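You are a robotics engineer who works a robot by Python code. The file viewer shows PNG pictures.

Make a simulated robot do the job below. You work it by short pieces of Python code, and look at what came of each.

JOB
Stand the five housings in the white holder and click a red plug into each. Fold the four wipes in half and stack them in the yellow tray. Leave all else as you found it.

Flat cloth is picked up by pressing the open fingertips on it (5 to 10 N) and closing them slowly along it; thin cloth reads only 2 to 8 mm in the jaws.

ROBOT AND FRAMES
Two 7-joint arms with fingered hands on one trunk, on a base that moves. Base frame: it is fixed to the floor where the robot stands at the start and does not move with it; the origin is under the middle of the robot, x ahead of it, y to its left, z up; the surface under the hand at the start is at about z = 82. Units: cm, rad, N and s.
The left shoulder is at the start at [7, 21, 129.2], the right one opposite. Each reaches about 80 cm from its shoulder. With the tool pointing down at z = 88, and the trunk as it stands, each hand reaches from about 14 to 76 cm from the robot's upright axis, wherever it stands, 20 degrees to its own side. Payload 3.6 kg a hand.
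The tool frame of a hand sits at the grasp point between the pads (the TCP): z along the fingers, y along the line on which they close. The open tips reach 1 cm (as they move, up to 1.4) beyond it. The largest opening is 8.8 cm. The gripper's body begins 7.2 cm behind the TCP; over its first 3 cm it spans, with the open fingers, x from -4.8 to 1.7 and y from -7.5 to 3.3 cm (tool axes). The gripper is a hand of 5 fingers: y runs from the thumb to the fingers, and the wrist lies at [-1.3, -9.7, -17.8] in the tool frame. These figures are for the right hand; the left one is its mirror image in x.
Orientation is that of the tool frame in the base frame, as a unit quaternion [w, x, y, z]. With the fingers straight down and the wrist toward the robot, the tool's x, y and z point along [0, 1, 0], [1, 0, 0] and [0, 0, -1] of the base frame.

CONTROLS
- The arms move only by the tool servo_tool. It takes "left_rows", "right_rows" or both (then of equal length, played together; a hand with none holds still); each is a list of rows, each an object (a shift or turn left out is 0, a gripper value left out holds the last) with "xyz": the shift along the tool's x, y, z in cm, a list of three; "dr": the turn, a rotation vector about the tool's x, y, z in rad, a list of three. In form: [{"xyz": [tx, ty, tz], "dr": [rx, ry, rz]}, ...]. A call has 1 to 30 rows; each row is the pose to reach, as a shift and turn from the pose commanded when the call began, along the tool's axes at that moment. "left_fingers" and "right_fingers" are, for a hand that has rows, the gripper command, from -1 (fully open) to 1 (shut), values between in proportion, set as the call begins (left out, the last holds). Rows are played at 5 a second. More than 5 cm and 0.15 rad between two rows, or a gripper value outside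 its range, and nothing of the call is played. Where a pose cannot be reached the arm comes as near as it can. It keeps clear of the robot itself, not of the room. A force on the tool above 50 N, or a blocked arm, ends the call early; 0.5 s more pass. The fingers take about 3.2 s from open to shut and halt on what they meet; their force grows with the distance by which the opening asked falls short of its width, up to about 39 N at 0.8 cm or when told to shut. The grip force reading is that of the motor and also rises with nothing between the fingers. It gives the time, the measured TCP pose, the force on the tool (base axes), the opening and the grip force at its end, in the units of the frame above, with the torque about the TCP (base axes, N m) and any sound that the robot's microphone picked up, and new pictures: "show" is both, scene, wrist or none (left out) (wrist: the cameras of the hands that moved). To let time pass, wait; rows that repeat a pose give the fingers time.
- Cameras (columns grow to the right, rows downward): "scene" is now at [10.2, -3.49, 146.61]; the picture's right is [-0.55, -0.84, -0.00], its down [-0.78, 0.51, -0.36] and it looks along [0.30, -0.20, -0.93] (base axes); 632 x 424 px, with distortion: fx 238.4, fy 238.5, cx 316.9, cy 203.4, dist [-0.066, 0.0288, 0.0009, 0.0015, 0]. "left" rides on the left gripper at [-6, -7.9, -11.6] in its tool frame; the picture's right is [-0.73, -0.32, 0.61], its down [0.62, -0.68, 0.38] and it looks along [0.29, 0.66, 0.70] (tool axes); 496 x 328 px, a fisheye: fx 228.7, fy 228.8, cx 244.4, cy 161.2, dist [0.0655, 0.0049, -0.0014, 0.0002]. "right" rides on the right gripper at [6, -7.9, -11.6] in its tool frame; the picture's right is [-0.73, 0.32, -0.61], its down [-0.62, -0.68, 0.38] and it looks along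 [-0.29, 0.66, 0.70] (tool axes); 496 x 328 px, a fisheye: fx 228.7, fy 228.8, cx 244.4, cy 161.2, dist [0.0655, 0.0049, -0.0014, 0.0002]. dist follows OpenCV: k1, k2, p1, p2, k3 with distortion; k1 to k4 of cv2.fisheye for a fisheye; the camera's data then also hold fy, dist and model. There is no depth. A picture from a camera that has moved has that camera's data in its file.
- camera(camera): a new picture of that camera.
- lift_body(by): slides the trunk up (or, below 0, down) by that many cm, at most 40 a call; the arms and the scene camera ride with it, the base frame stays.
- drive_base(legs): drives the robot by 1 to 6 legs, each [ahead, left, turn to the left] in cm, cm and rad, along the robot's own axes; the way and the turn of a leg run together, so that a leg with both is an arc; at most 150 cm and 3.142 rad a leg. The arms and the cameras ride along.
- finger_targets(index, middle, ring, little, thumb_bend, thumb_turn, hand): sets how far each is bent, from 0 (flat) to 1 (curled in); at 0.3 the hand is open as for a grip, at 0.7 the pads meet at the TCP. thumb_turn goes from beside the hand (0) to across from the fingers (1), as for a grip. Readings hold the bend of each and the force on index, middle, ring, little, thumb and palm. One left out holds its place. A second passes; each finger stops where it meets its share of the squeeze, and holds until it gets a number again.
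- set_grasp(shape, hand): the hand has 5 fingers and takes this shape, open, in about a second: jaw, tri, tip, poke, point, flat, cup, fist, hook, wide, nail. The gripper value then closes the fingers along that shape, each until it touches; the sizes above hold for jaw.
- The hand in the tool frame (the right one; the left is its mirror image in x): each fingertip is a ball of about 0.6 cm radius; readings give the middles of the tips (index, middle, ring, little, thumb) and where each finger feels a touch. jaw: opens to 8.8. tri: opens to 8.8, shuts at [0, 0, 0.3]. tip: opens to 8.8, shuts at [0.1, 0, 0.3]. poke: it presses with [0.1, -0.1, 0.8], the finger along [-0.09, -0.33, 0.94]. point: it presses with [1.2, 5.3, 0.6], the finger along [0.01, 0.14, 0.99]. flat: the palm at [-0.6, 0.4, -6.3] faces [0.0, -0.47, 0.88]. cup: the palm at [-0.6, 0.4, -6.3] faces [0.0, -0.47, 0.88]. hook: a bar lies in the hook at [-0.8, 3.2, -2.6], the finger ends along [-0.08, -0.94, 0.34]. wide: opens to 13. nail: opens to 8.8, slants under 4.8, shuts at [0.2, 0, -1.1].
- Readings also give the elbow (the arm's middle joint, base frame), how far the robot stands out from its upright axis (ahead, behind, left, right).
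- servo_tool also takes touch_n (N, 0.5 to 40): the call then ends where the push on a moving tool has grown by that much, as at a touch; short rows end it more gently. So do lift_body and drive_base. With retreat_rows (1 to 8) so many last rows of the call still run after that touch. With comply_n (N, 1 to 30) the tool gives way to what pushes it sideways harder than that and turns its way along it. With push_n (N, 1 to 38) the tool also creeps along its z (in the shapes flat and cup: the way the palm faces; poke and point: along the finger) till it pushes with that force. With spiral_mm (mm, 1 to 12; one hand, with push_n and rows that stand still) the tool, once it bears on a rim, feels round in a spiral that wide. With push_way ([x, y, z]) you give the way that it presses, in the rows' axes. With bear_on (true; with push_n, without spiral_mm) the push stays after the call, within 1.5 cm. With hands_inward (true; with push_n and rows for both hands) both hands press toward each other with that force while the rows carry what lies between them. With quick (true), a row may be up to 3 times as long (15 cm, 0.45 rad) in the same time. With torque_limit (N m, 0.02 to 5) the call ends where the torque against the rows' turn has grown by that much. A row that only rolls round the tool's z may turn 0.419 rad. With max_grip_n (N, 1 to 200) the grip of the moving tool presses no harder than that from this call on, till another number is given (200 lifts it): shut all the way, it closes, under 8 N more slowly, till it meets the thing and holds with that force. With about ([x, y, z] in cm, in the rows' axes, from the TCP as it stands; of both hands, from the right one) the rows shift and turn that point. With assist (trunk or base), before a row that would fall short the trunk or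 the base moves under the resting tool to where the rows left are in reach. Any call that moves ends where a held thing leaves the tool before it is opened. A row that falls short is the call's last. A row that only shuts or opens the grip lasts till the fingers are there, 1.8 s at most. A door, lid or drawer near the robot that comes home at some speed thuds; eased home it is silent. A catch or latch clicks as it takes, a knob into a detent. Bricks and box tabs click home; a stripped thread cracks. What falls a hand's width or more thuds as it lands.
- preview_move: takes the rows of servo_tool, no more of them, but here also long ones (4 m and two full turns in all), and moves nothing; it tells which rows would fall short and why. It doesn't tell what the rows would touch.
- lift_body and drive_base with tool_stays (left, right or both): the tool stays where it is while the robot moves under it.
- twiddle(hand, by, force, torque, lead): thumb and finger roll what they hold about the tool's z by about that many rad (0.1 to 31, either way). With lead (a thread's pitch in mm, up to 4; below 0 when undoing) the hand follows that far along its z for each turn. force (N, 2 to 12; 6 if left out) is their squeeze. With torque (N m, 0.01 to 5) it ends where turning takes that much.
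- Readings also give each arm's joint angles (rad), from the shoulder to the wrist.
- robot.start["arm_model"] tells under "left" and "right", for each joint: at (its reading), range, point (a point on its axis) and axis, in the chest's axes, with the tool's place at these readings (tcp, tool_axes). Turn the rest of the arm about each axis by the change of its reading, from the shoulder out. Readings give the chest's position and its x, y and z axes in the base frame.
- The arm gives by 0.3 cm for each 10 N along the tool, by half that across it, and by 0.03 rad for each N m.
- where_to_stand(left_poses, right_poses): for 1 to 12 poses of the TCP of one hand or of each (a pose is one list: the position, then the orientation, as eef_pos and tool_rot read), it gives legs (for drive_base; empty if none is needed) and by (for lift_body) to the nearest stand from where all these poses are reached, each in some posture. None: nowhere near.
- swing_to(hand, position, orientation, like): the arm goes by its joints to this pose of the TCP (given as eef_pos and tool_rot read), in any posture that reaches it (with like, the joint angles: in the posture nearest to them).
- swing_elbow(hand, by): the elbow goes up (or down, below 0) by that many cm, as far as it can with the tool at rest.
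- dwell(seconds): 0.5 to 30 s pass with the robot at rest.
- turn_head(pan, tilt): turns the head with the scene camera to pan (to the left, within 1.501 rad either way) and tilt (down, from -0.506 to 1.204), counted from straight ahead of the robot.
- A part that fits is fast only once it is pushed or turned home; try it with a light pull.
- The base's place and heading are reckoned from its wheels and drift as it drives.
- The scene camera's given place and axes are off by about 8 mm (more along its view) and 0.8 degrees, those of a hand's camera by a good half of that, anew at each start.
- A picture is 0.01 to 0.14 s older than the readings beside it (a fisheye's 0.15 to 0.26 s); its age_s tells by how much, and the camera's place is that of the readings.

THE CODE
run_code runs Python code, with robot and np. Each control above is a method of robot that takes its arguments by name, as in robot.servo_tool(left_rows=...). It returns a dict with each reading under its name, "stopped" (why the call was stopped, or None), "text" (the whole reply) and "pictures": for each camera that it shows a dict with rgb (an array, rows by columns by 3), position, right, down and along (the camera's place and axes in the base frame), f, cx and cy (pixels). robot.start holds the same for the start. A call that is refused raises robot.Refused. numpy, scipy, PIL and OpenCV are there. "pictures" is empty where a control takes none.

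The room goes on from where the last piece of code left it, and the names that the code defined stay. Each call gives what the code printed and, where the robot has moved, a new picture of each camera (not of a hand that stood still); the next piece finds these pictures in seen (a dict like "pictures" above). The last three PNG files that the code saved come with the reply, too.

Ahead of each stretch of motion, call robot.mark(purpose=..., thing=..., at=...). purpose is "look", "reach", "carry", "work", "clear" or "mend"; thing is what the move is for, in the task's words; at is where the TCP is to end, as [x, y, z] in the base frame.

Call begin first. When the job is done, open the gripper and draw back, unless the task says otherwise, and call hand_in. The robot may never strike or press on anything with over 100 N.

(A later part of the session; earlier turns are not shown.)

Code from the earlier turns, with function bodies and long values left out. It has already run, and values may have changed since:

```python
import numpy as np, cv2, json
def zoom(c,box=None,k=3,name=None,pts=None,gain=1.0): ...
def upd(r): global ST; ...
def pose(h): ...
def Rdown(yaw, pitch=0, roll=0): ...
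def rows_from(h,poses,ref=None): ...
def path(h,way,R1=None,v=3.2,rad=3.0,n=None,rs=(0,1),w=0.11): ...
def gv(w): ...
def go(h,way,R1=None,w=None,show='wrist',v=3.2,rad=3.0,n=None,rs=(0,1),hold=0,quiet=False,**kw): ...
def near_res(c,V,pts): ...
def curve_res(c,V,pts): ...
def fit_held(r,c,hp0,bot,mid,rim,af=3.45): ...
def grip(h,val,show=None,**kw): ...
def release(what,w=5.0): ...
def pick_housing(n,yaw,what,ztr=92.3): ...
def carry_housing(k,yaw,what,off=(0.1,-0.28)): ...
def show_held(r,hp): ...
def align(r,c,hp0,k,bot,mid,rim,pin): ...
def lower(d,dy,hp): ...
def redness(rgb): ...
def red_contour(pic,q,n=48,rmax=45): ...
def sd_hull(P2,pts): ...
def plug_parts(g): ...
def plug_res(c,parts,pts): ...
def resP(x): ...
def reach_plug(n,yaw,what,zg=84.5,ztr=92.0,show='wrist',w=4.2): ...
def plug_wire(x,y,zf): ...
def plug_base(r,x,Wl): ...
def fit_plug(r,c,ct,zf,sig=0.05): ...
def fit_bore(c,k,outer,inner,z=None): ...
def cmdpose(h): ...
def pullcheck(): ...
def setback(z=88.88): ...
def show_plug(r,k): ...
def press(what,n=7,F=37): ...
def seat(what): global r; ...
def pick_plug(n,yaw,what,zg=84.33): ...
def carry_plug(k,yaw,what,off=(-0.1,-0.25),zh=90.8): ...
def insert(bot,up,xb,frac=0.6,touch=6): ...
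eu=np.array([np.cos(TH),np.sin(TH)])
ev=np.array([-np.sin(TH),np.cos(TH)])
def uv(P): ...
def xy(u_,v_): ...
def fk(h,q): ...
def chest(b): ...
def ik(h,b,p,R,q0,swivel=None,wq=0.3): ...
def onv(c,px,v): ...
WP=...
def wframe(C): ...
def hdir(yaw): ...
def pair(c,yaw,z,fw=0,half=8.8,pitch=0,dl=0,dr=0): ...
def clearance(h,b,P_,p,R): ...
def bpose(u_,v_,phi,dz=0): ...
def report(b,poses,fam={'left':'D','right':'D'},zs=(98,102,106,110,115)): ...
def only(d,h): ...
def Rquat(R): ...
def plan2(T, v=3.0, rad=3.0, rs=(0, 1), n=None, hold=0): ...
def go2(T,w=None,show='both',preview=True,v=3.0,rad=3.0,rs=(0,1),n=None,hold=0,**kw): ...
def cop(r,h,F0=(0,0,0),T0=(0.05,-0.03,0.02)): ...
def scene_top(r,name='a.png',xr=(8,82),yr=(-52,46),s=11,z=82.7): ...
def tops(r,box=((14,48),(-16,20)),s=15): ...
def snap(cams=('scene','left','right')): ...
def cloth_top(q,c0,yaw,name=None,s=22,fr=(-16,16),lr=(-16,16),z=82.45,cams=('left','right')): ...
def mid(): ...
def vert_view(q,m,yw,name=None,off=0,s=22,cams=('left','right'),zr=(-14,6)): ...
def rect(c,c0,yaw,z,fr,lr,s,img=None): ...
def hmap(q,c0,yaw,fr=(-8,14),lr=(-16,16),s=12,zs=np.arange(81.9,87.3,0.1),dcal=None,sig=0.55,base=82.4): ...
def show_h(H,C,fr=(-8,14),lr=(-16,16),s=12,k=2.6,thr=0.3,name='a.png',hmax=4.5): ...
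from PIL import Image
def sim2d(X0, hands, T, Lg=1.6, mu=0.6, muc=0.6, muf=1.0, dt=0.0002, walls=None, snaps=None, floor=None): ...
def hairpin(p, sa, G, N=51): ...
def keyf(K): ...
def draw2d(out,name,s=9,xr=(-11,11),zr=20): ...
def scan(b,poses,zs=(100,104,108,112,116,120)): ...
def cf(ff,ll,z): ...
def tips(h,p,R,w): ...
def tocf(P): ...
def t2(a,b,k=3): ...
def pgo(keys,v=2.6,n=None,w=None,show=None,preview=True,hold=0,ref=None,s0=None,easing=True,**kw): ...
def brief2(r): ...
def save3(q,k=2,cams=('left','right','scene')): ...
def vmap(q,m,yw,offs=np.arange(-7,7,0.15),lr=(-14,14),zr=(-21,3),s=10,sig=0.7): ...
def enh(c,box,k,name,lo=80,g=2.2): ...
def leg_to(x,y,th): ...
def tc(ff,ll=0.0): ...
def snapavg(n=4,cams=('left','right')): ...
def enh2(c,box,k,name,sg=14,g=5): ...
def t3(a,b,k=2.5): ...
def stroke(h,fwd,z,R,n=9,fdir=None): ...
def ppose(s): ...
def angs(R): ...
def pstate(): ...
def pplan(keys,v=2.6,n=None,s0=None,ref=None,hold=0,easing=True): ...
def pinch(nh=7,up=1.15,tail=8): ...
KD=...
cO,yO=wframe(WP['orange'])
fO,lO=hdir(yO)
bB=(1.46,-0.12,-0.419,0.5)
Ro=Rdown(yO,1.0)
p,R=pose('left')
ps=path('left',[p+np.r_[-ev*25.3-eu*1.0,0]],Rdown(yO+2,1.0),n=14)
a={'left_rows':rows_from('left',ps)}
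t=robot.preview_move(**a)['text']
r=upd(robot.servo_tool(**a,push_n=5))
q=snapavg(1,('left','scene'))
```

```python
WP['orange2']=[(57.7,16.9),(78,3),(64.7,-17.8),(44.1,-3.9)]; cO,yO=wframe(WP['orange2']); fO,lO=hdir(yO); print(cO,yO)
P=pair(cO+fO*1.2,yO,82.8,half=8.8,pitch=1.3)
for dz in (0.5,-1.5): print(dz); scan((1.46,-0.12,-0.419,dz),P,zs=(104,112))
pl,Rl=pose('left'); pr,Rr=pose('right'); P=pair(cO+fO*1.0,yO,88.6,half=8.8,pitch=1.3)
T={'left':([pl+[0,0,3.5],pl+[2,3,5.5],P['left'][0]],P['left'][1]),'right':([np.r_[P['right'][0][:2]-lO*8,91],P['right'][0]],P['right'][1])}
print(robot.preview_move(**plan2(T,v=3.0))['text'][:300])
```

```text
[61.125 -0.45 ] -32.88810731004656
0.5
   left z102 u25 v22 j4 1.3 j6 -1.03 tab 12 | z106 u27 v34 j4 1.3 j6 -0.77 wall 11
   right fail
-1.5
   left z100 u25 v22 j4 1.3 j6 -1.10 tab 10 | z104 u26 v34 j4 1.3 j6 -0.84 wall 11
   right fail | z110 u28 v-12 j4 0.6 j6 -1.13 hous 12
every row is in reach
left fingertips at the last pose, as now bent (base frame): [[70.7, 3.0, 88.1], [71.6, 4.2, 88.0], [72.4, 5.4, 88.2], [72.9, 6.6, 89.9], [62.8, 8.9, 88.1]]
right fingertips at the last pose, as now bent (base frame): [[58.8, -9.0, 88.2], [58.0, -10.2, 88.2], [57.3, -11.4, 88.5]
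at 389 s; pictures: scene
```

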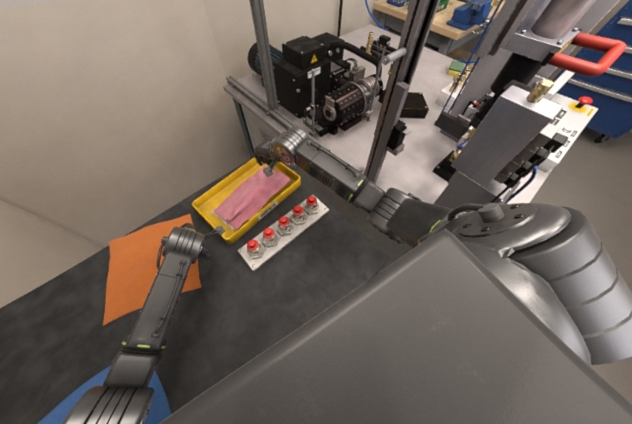

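```python
robot.mark(purpose='reach',thing='orange wipe',at=[float(v) for v in np.r_[cO+fO*1.2-lO*8.8,83.0]])
P=pair(cO+fO*1.0,yO,89.6,half=8.8,pitch=1.3)
T={'left':([pl+[0,0,3.5],pl+[2,3,6.2],P['left'][0]],P['left'][1]),'right':([np.r_[P['right'][0][:2]-lO*8,91.3],P['right'][0]],P['right'][1])}
r=go2(T,w=8.8,v=3.0,show=None)
r=upd(robot.lift_body(by=-3)); brief2(r)
q=snapavg(2,('left','right','scene')); cloth_top(q,cO,yO,'a.png',s=16,fr=(-16,16),lr=(-16,16),z=82.5,cams=('left','right','scene'))
```

```text
t 393.4 stopped: None
left [66.94, 6.2, 89.27] yaw -33.3 z-axis [ 0.01 -0.01 -1.  ] F [-0.2, 0.4, 0.1] T [-0.03, -0.05, 0.0] w 8.2 g 0.1 ff [0.0, 0.0, 0.1, 0.0, 0.0, 0.0]
   tips [[-0.59, 4.93, 0.26], [0.91, 4.92, 0.36], [2.37, 4.98, 0.18], [3.55, 4.79, -1.59], [-0.04, -5.02, 0.05]] q [0.436, 0.777, -0.543, 1.464, 0.761, -0.88, 0.176] elbow [35.7, 30.1, 110.0]
right [57.05, -8.51, 89.48] yaw -32.5 z-axis [ 0.019 -0.017 -1.   ] F [-0.6, 0.4, -0.8] T [-0.07, -0.13, -0.01] w 8.7 g 0.1 ff [0.0, 0.0, 0.0, 0.1, 0.0, 0.0]
   tips [[0.44, 4.62, 0.31], [-0.98, 4.95, 0.4], [-2.42, 4.95, -0.05], [-3.54, 4.52, -1.59], [0.02, -5.01, 0.1]] q [0.831, -0.284, -1.225, 0.913, 0.03, -1.323, 1.342] elbow [23.7, -20.7, 111.1]
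  >> left joints allow a turn about the tool's z of: [1.396, -0.873]
  >> right joints allow a turn about the tool's z of: [0.0, -1.745]
  >> stops so far: 1
elbows uv [[27.5, 37.7, 110.0], [28.0, -14.4, 111.1]]
t 394.7 stopped: None | state [62.0, -1.1, 86.4, -33.8, 1.1, 8.9, -0.1, 0.5, 1.3, -0.0]
  left [66.91, 6.25, 86.28] F [-0.9, 0.7, -0.4] T [-0.07, -0.13, 0.03] w 8.2 g 0.1 j4 1.47 j6 -0.87 elbow uv [27.5, 38.0, 107.2]
  right [57.06, -8.46, 86.5] F [-0.4, 0.2, -0.4] T [-0.02, -0.05, -0.02] w 8.7 g 0.1 j4 0.91 j6 -1.32 elbow uv [28.0, -14.4, 108.1]
  >> robot x, y, heading: [1.47, -0.12, -0.419]
  >> chest position: [1.82, 0.12, 126.65]
at 396 s; pictures: scene, right, left, a.png
```

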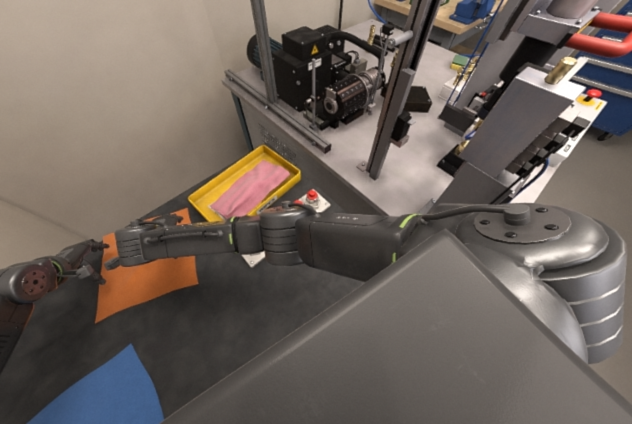

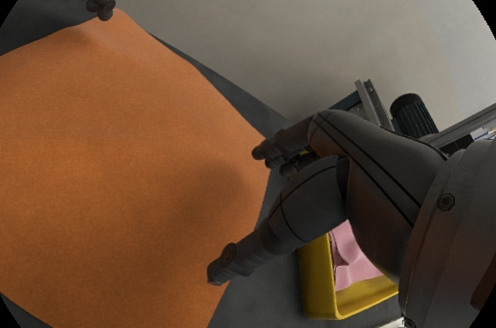

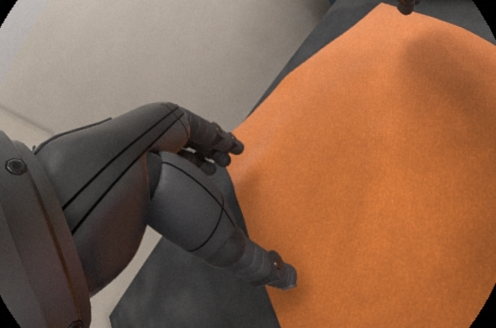

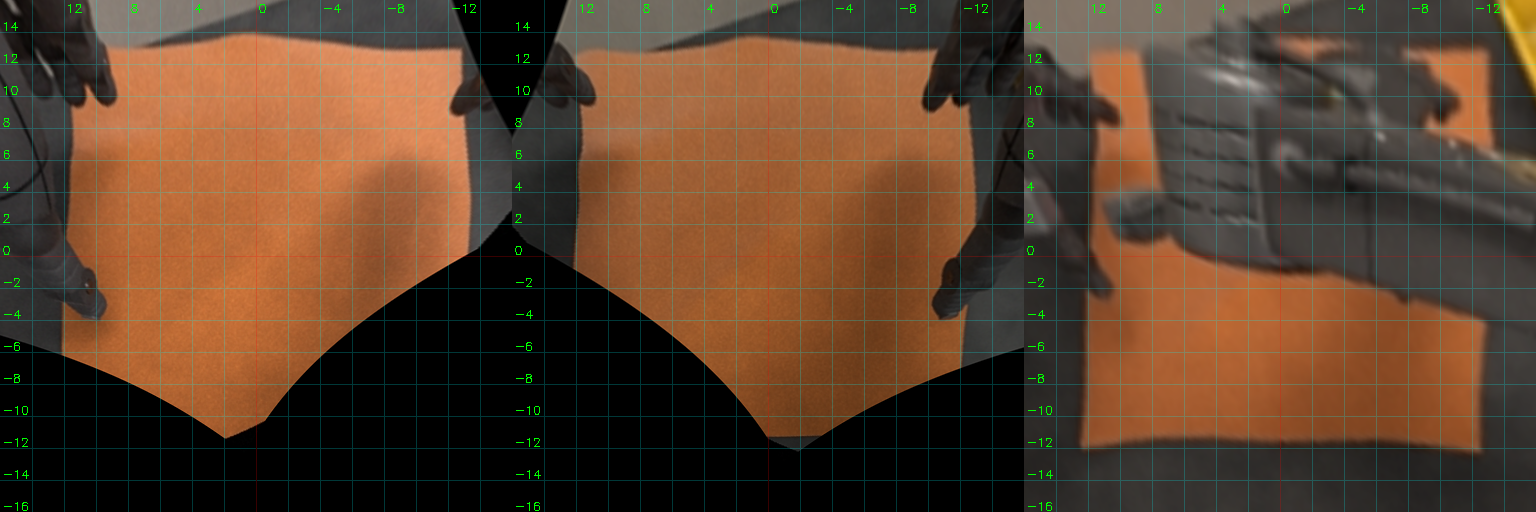

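```python
def press_ridge(c,yaw,w=4.6,zup=83.8,pitch=1.3):
    r=pgo([dict(c=c,z=83.3,yaw=yaw,pitch=pitch,half=8.8,ol=0,or_=0,dz=0,roll=0)],v=1.3)
    r=upd(robot.servo_tool(left_rows=[{}]*4,right_rows=[{}]*4,push_n=8)); brief2(r)
    a={}
    for h in ('left','right'):
        up=zup-cmdpose(h)[0][2]; a[h+'_rows']=[{}]+[{'xyz':[0,0,-up*e]} for e in (0.6,1,1,1)]; a[h+'_fingers']=gv(w)
    r=upd(robot.servo_tool(**a)); brief2(r); print(r['left_fingertips'],r['right_fingertips']); return r
robot.mark(purpose='work',thing='orange wipe',at=[float(v) for v in np.r_[cO+fO*1.6-lO*9.2,83.0]])
r=press_ridge(cO+fO*1.6-lO*0.4,yO)
q=snapavg(2,('left','right','scene')); save3(q,cams=('left','right'),k=2.5)
cloth_top(q,cO,yO,'a.png',s=16,fr=(-16,16),lr=(-16,16),z=82.5,cams=('left','right','scene'))
```

```text
t 398.1 stopped: None | state [62.3, -1.7, 83.2, -33.2, 1.2, 8.8, -0.0, 0.4, 0.1, -0.0]
  left [67.1, 5.67, 83.24] F [-1.1, 0.3, 0.5] T [-0.01, -0.1, 0.04] w 8.2 g 0.1 j4 1.38 j6 -0.80 elbow uv [27.6, 36.5, 106.0]
  right [57.49, -9.03, 83.25] F [-0.6, -0.2, -0.4] T [0.02, -0.1, 0.03] w 8.7 g 0.0 j4 0.74 j6 -1.17 elbow uv [29.7, -13.9, 110.7]
  >> robot x, y, heading: [1.47, -0.12, -0.419]
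  >> chest position: [1.85, 0.11, 126.67]
t 399.6 stopped: None | state [62.3, -1.7, 82.9, -33.3, 1.4, 8.8, -0.0, 0.5, 0.1, -0.0]
  left [67.09, 5.62, 82.89] F [0.7, 0.2, 7.7] T [0.02, 0.01, 0.06] w 8.3 g 0.1 j4 1.35 j6 -0.79 elbow uv [27.8, 36.3, 105.9]
  right [57.48, -9.03, 82.9] F [-1.1, -0.6, 8.3] T [-0.05, 0.01, -0.07] w 8.67 g 0.0 j4 0.69 j6 -1.14 elbow uv [29.4, -13.3, 110.6]
  >> robot x, y, heading: [1.47, -0.12, -0.419]
  >> chest position: [1.58, 0.09, 126.68]
t 401.4 stopped: stopped in row 2 (left hand): the held thing left the tool; the commanded pose is now the measured one | state [62.4, -1.9, 83.0, -33.4, 1.0, 8.8, 0.0, 0.6, 0.3, 0.0]
  left [67.31, 5.52, 83.04] F [-0.3, -0.2, 1.8] T [-0.04, -0.18, 0.02] w 4.0 g 0.1 j4 1.37 j6 -0.80 elbow uv [27.7, 36.5, 106.0]
  right [57.59, -9.23, 82.95] F [-0.8, 0.5, -0.3] T [-0.07, -0.1, 0.0] w 2.63 g 9.5 j4 0.73 j6 -1.16 elbow uv [29.7, -13.8, 110.6]
  >> robot x, y, heading: [1.48, -0.13, -0.421]
  >> chest position: [2.0, -0.01, 126.64]
  >> stopped in row 2 (left hand): the held thing left the tool; the commanded pose is now the measured one
[[-0.5, 2.73, 0.24], [0.93, 2.83, 0.23], [2.3, 2.87, 0.05], [3.62, 3.12, -1.01], [-0.02, -2.51, 0.19]] [[0.47, 0.95, 0.14], [-0.95, 1.94, 0.23], [-2.26, 2.29, 0.09], [-3.54, 2.36, -1.01], [0.24, -0.53, -0.18]]
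at 402 s; pictures: scene, right, left, left_o.png, right_o.png, a.png
```

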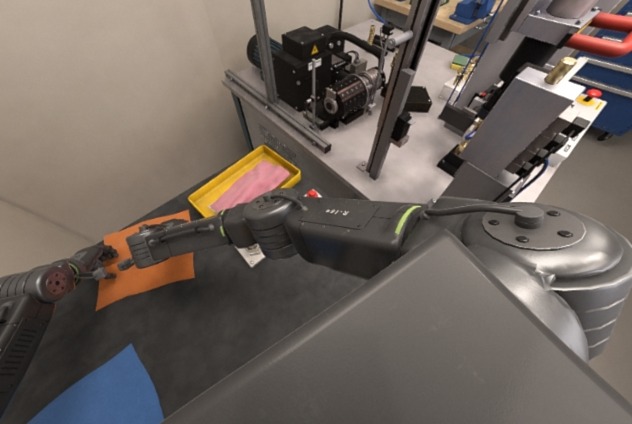

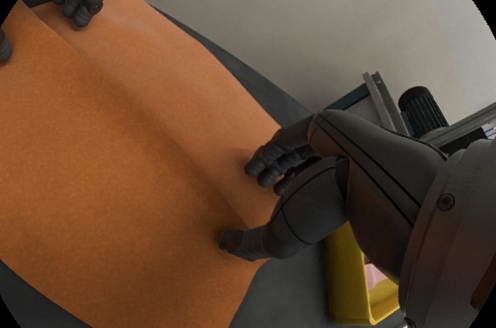

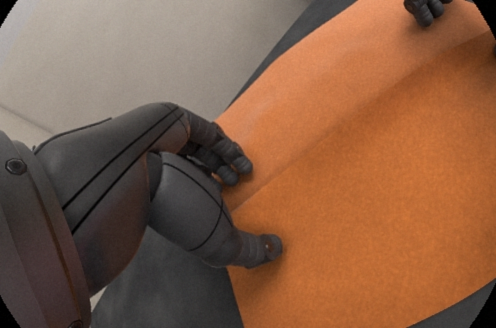

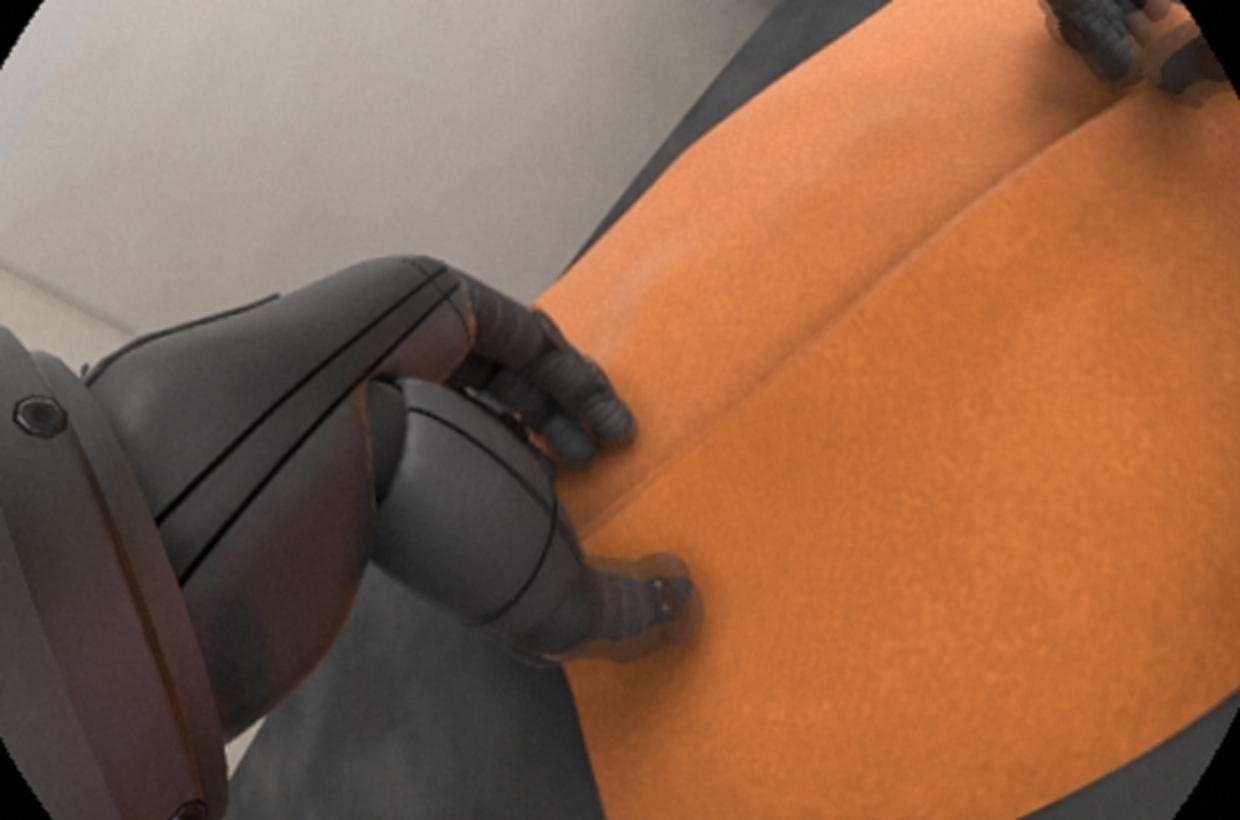

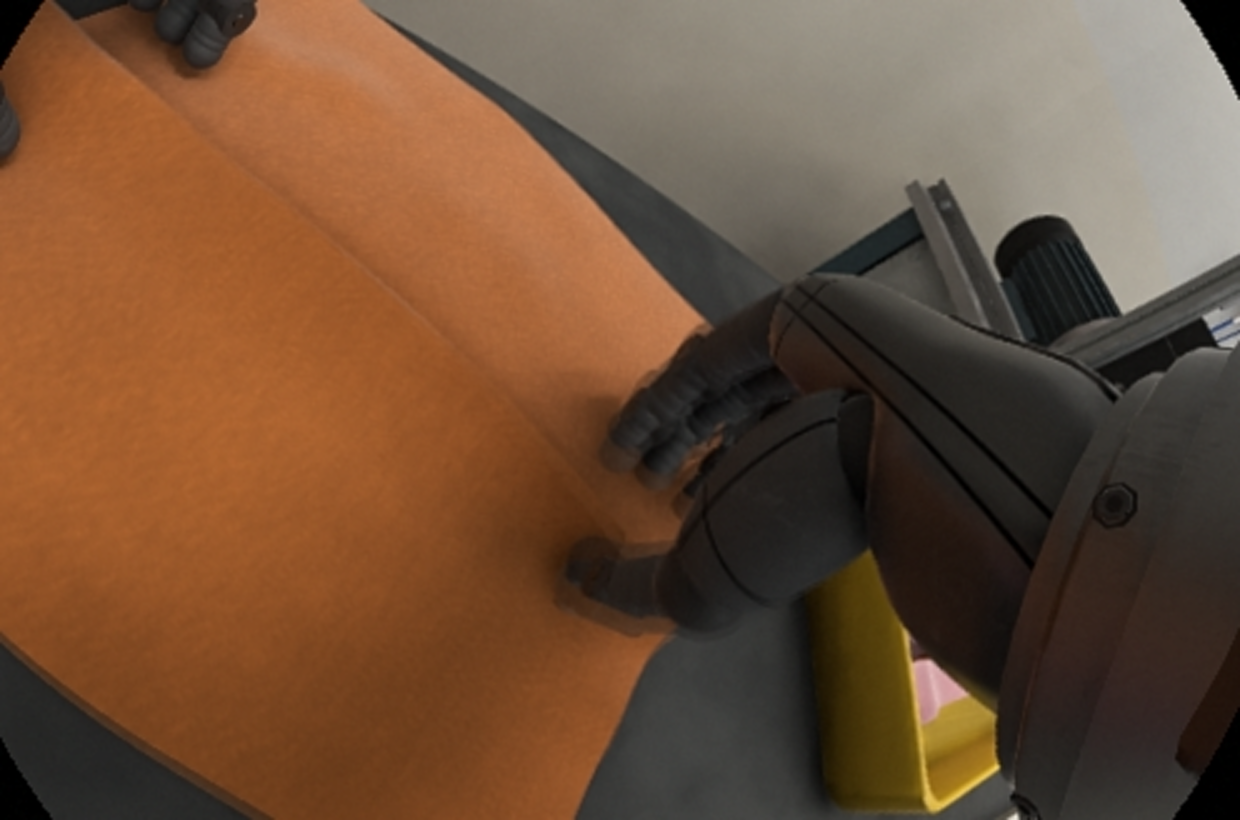

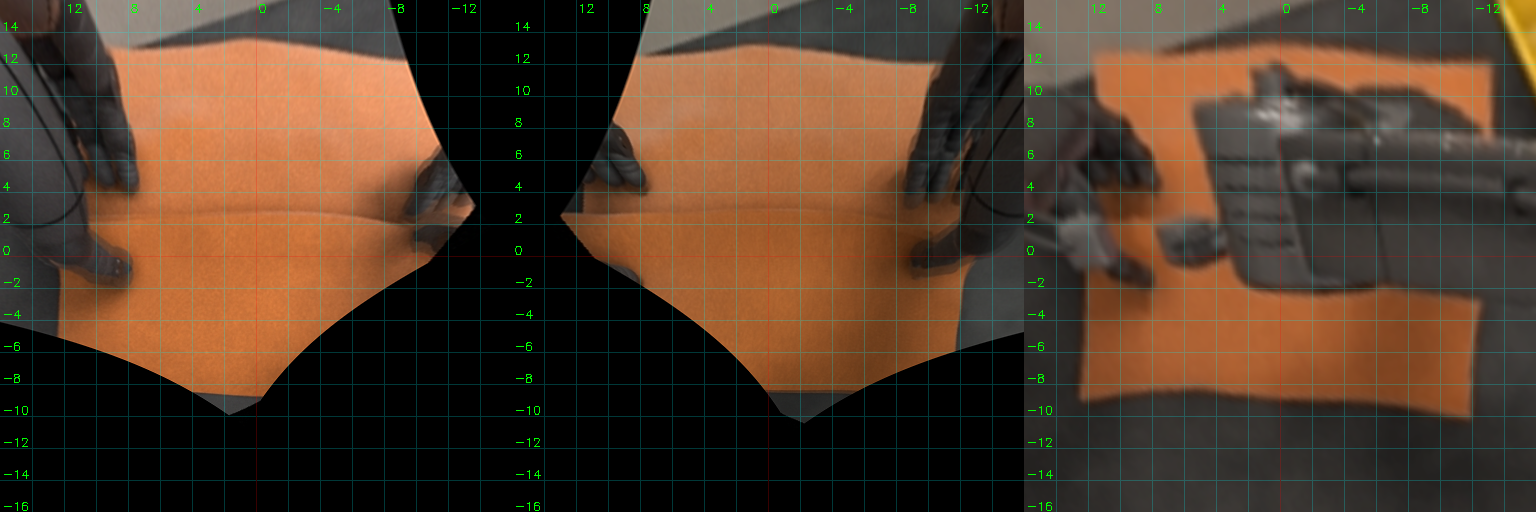

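```python
robot.mark(purpose='reach',thing='orange wipe',at=[float(v) for v in np.r_[cO+fO*1.1-lO*9.2,83.6]])
a,st=pplan([dict(z=83.5),dict(c=cO+fO*1.35-lO*0.4,z=83.6,yaw=yO-1.4,pitch=-1.5,ol=1.4,or_=1.4,dz=0)],n=3)
t=robot.preview_move(**a)['text']; assert t.startswith('every'),t
r=upd(robot.servo_tool(**a)); brief2(r); print(r['left_fingertips'],r['right_fingertips'])
q=snapavg(3,('left','right','scene')); 
cloth_top(q,cO,yO,'a.png',s=16,fr=(-16,16),lr=(-16,16),z=82.5,cams=('left','right','scene'))
for h in ('left','right'):
    im=q['pictures'][h]['rgb'].astype(np.float32); g=cv2.GaussianBlur(im,(0,0),0.7); o=np.clip(g+3*(g-cv2.GaussianBlur(im,(0,0),15))*0.6,0,255).astype(np.uint8); Image.fromarray(cv2.resize(o,None,fx=2.5,fy=2.5,interpolation=cv2.INTER_CUBIC)).save(h+'_o.png')
```

```text
t 403.4 stopped: None | state [61.9, -1.4, 83.7, -34.1, -1.3, 8.8, -0.0, 1.3, 1.0, -0.0]
  left [66.82, 5.9, 83.66] F [-0.4, 0.4, 0.0] T [-0.03, -0.06, 0.01] w 4.62 g 0.1 j4 1.38 j6 -0.87 elbow uv [28.0, 36.6, 106.4]
  right [56.95, -8.7, 83.74] F [-0.4, 0.1, -0.8] T [-0.01, -0.12, -0.01] w 4.59 g 0.1 j4 0.79 j6 -1.20 elbow uv [29.8, -14.5, 110.7]
  >> robot x, y, heading: [1.46, -0.12, -0.419]
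  >> chest position: [1.87, 0.09, 126.67]
[[-0.48, 2.93, 0.25], [1.0, 2.85, 0.35], [2.3, 2.87, 0.05], [3.62, 3.12, -1.01], [-0.02, -3.09, 0.2]] [[0.47, 2.91, 0.39], [-0.86, 2.91, 0.3], [-2.39, 2.92, -0.02], [-3.59, 3.11, -0.99], [-0.01, -3.02, 0.21]]
at 403 s; pictures: scene, right, left, a.png, left_o.png, right_o.png
```

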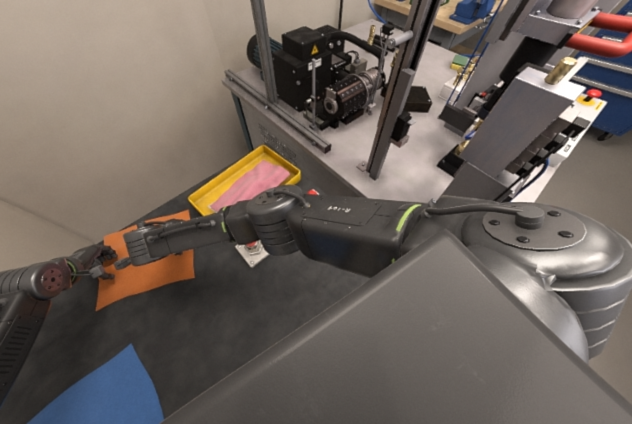

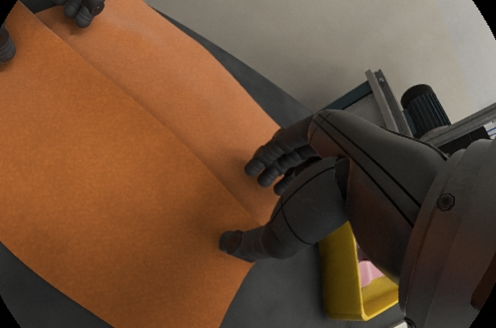

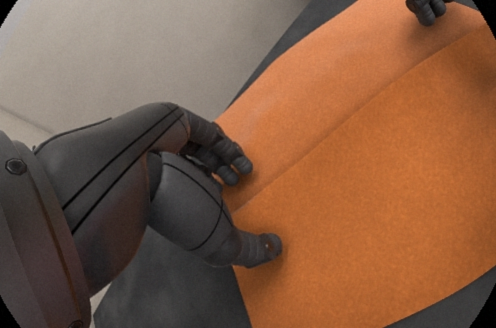

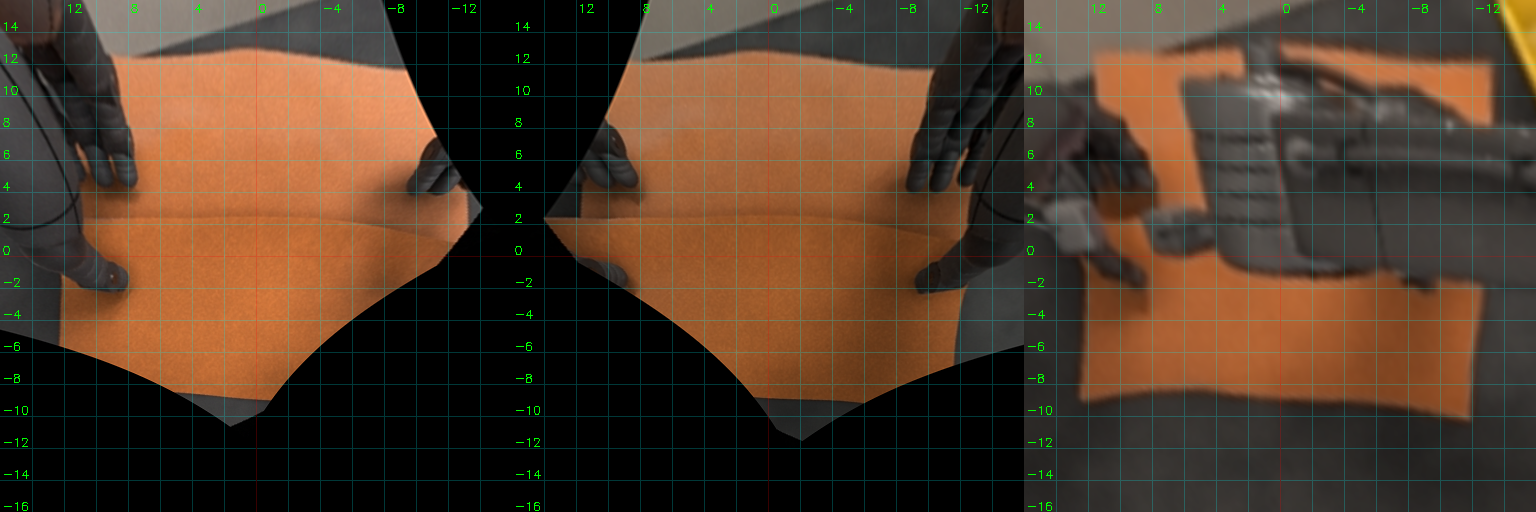

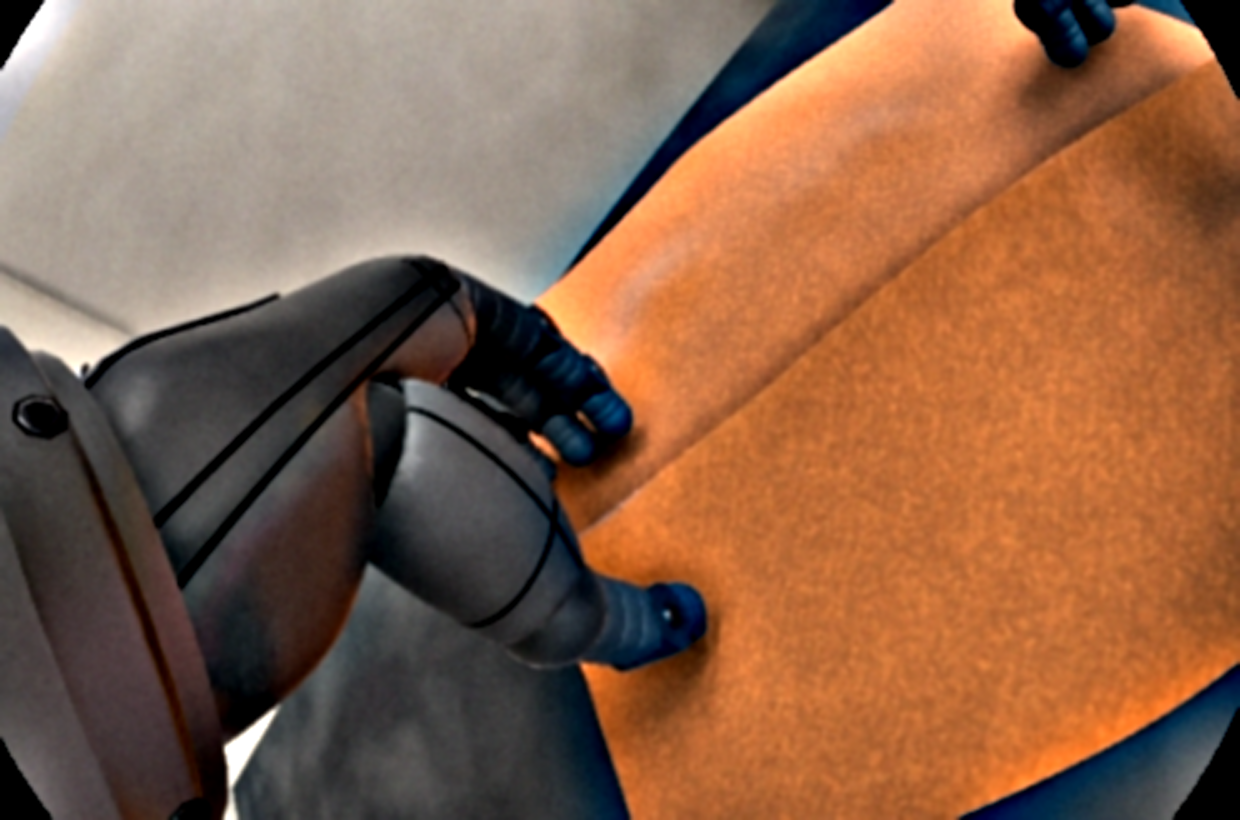

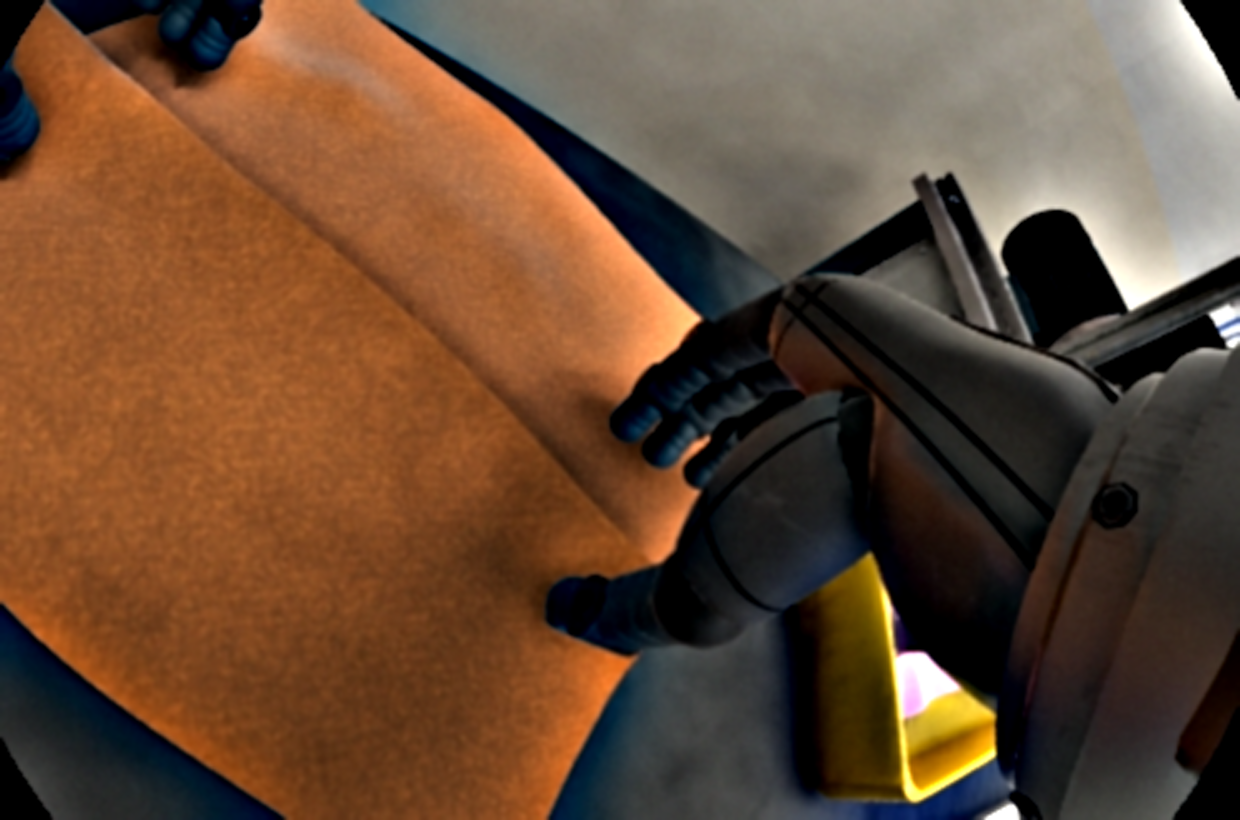

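```python
robot.mark(purpose='work',thing='orange wipe',at=[float(v) for v in np.r_[cO+fO*3.4-lO*9.2,83.6]])
s0=pstate(); fw2,_=hdir(s0[3]); st=[]
for i,(d,z) in enumerate([(0.3,83.55),(0.6,83.45),(0.9,83.45),(1.2,83.45),(1.5,83.45),(1.8,83.5),(2.1,83.55),(2.25,83.62),(2.25,83.62),(2.25,83.62),(2.25,83.62),(2.25,83.62)]):
    s=s0.copy(); s[:2]+=fw2*d; s[2]=z; s[6]=0; s[4]=s0[4]+min(1,i/7)*2.5; st.append(s)
a={h+'_rows':rows_from(h,[ppose(s)[h] for s in st]) for h in ('left','right')}
t=robot.preview_move(**a)['text']; print(t[:300]); assert t.startswith('every'),t
r=upd(robot.servo_tool(**a,left_fingers=1,right_fingers=1,max_grip_n=20)); brief2(r); print(r['left_fingertips'],r['right_fingertips'])
q=snapavg(1,('left','right','scene')); save3(q,cams=('left','right'),k=2.5)
cloth_top(q,cO,yO,'a.png',s=16,fr=(-16,16),lr=(-16,16),z=82.5,cams=('left','right','scene'))
```

```text
every row is in reach
left fingertips at the last pose, as now bent (base frame): [[70.9, 2.6, 83.4], [71.7, 3.8, 83.4], [72.4, 4.9, 83.7], [73.3, 5.9, 84.7], [66.2, 6.2, 83.4]]
right fingertips at the last pose, as now bent (base frame): [[61.5, -11.2, 83.3], [60.8, -12.3, 83.4], [59.9, -13.6, 83.7
t 407.1 stopped: None | state [63.8, -2.7, 83.6, -34.1, 1.0, 8.8, 0.0, 1.3, 1.1, -0.0]
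  left [68.72, 4.6, 83.64] F [-1.2, 0.4, -0.1] T [-0.06, -0.14, 0.04] w 0.0 g 2.8 j4 1.29 j6 -0.81 elbow uv [29.2, 35.2, 106.2]
  right [58.84, -9.97, 83.63] F [-0.5, 0.4, -0.5] T [-0.05, -0.09, -0.02] w 0.0 g 3.0 j4 0.64 j6 -1.12 elbow uv [29.8, -13.0, 111.3]
  >> robot x, y, heading: [1.47, -0.12, -0.419]
  >> chest position: [1.87, 0.08, 126.67]
[[-0.65, 0.33, 0.42], [1.06, 0.18, 0.38], [2.28, 0.24, -0.01], [3.46, 0.43, -1.02], [0.12, -0.35, 0.26]] [[0.47, 0.3, 0.4], [-0.92, 0.18, 0.22], [-2.25, 0.17, 0.0], [-3.47, 0.28, -0.95], [0.01, -0.6, 0.28]]
at 408 s; pictures: scene, right, left, left_o.png, right_o.png, a.png
```

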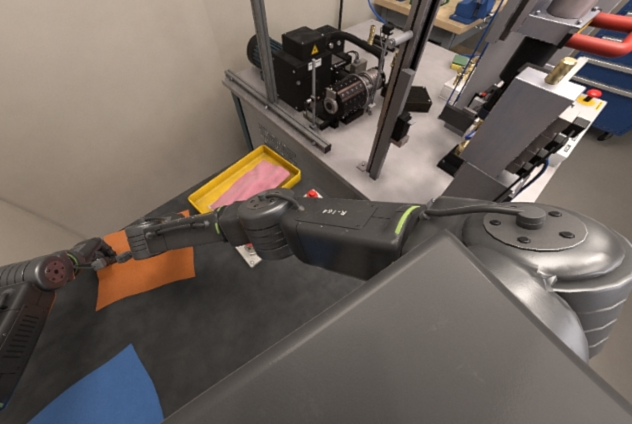

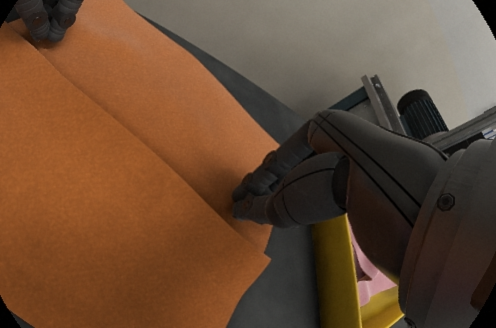

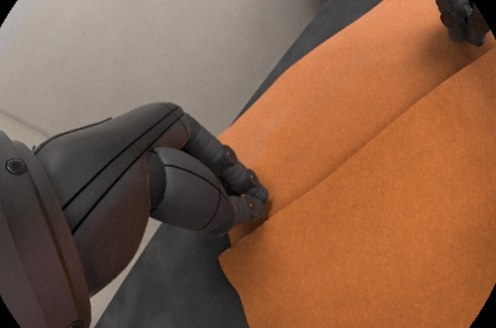

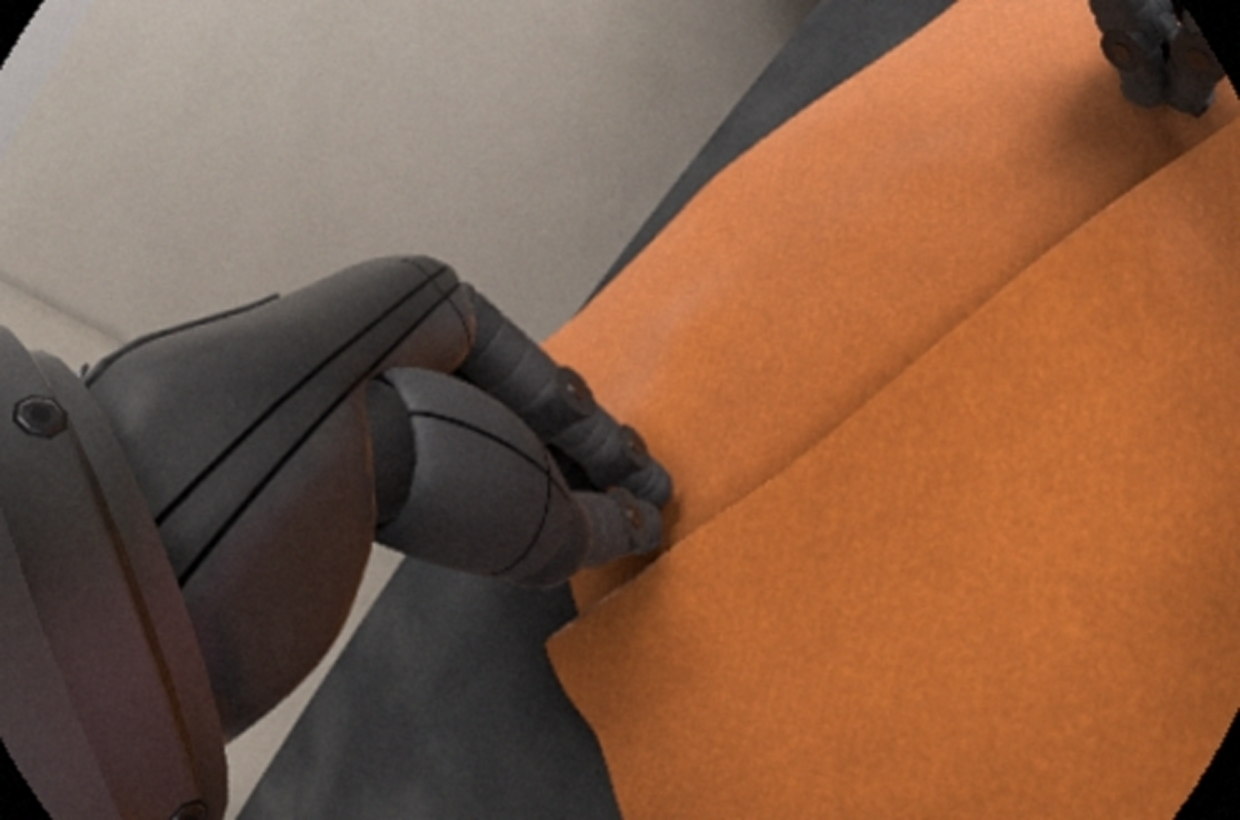

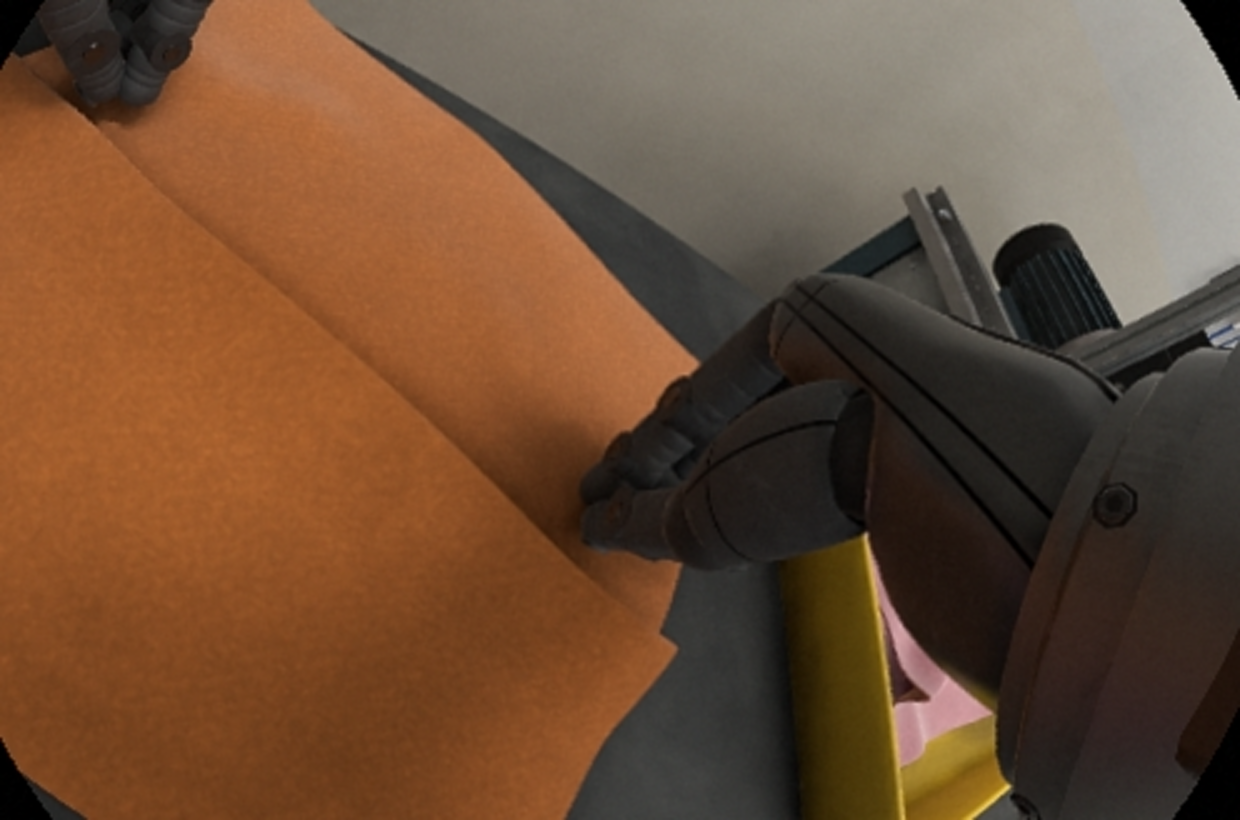

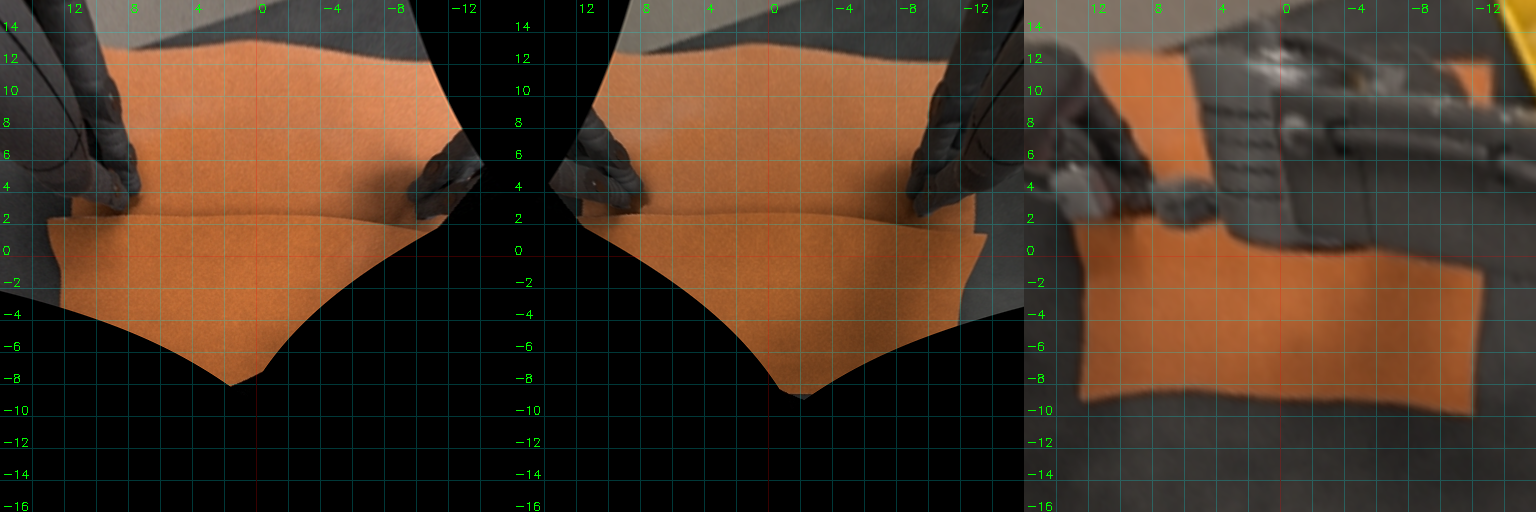

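```python
import inspect
print(pstate())
print(KD)
```

```text
[ 63.78   -2.685  83.635 -34.141   1.02    8.802   0.005   1.272   1.117  -0.027]
[{'c': array([ 61.439, -35.783]), 'z': 93.39999999999999, 'pitch': 16, 'yaw': -8.1, 'ol': 0, 'or_': 0, 'roll': 0, 'dz': 0}, {'c': array([ 58.766, -35.402]), 'z': 92.2}, {'c': array([ 55.796, -34.979]), 'z': 90.6}, {'c': array([ 52.529, -34.514]), 'z': 88.0, 'pitch': 15}, {'c': array([ 50.351, -34.204]), 'z': 85.8, 'pitch': 14}]
at 408 s; pictures: none, as the robot has not moved
```

```python
q=snapavg(3,('left','right','scene')); save3(q,2)
print(cO,yO, uv(np.array([cO])))
```

```text
[61.125 -0.45 ] -32.88810731004656 [59.468 14.143]
at 411 s; pictures: left_o.png, right_o.png, scene_o.png
```

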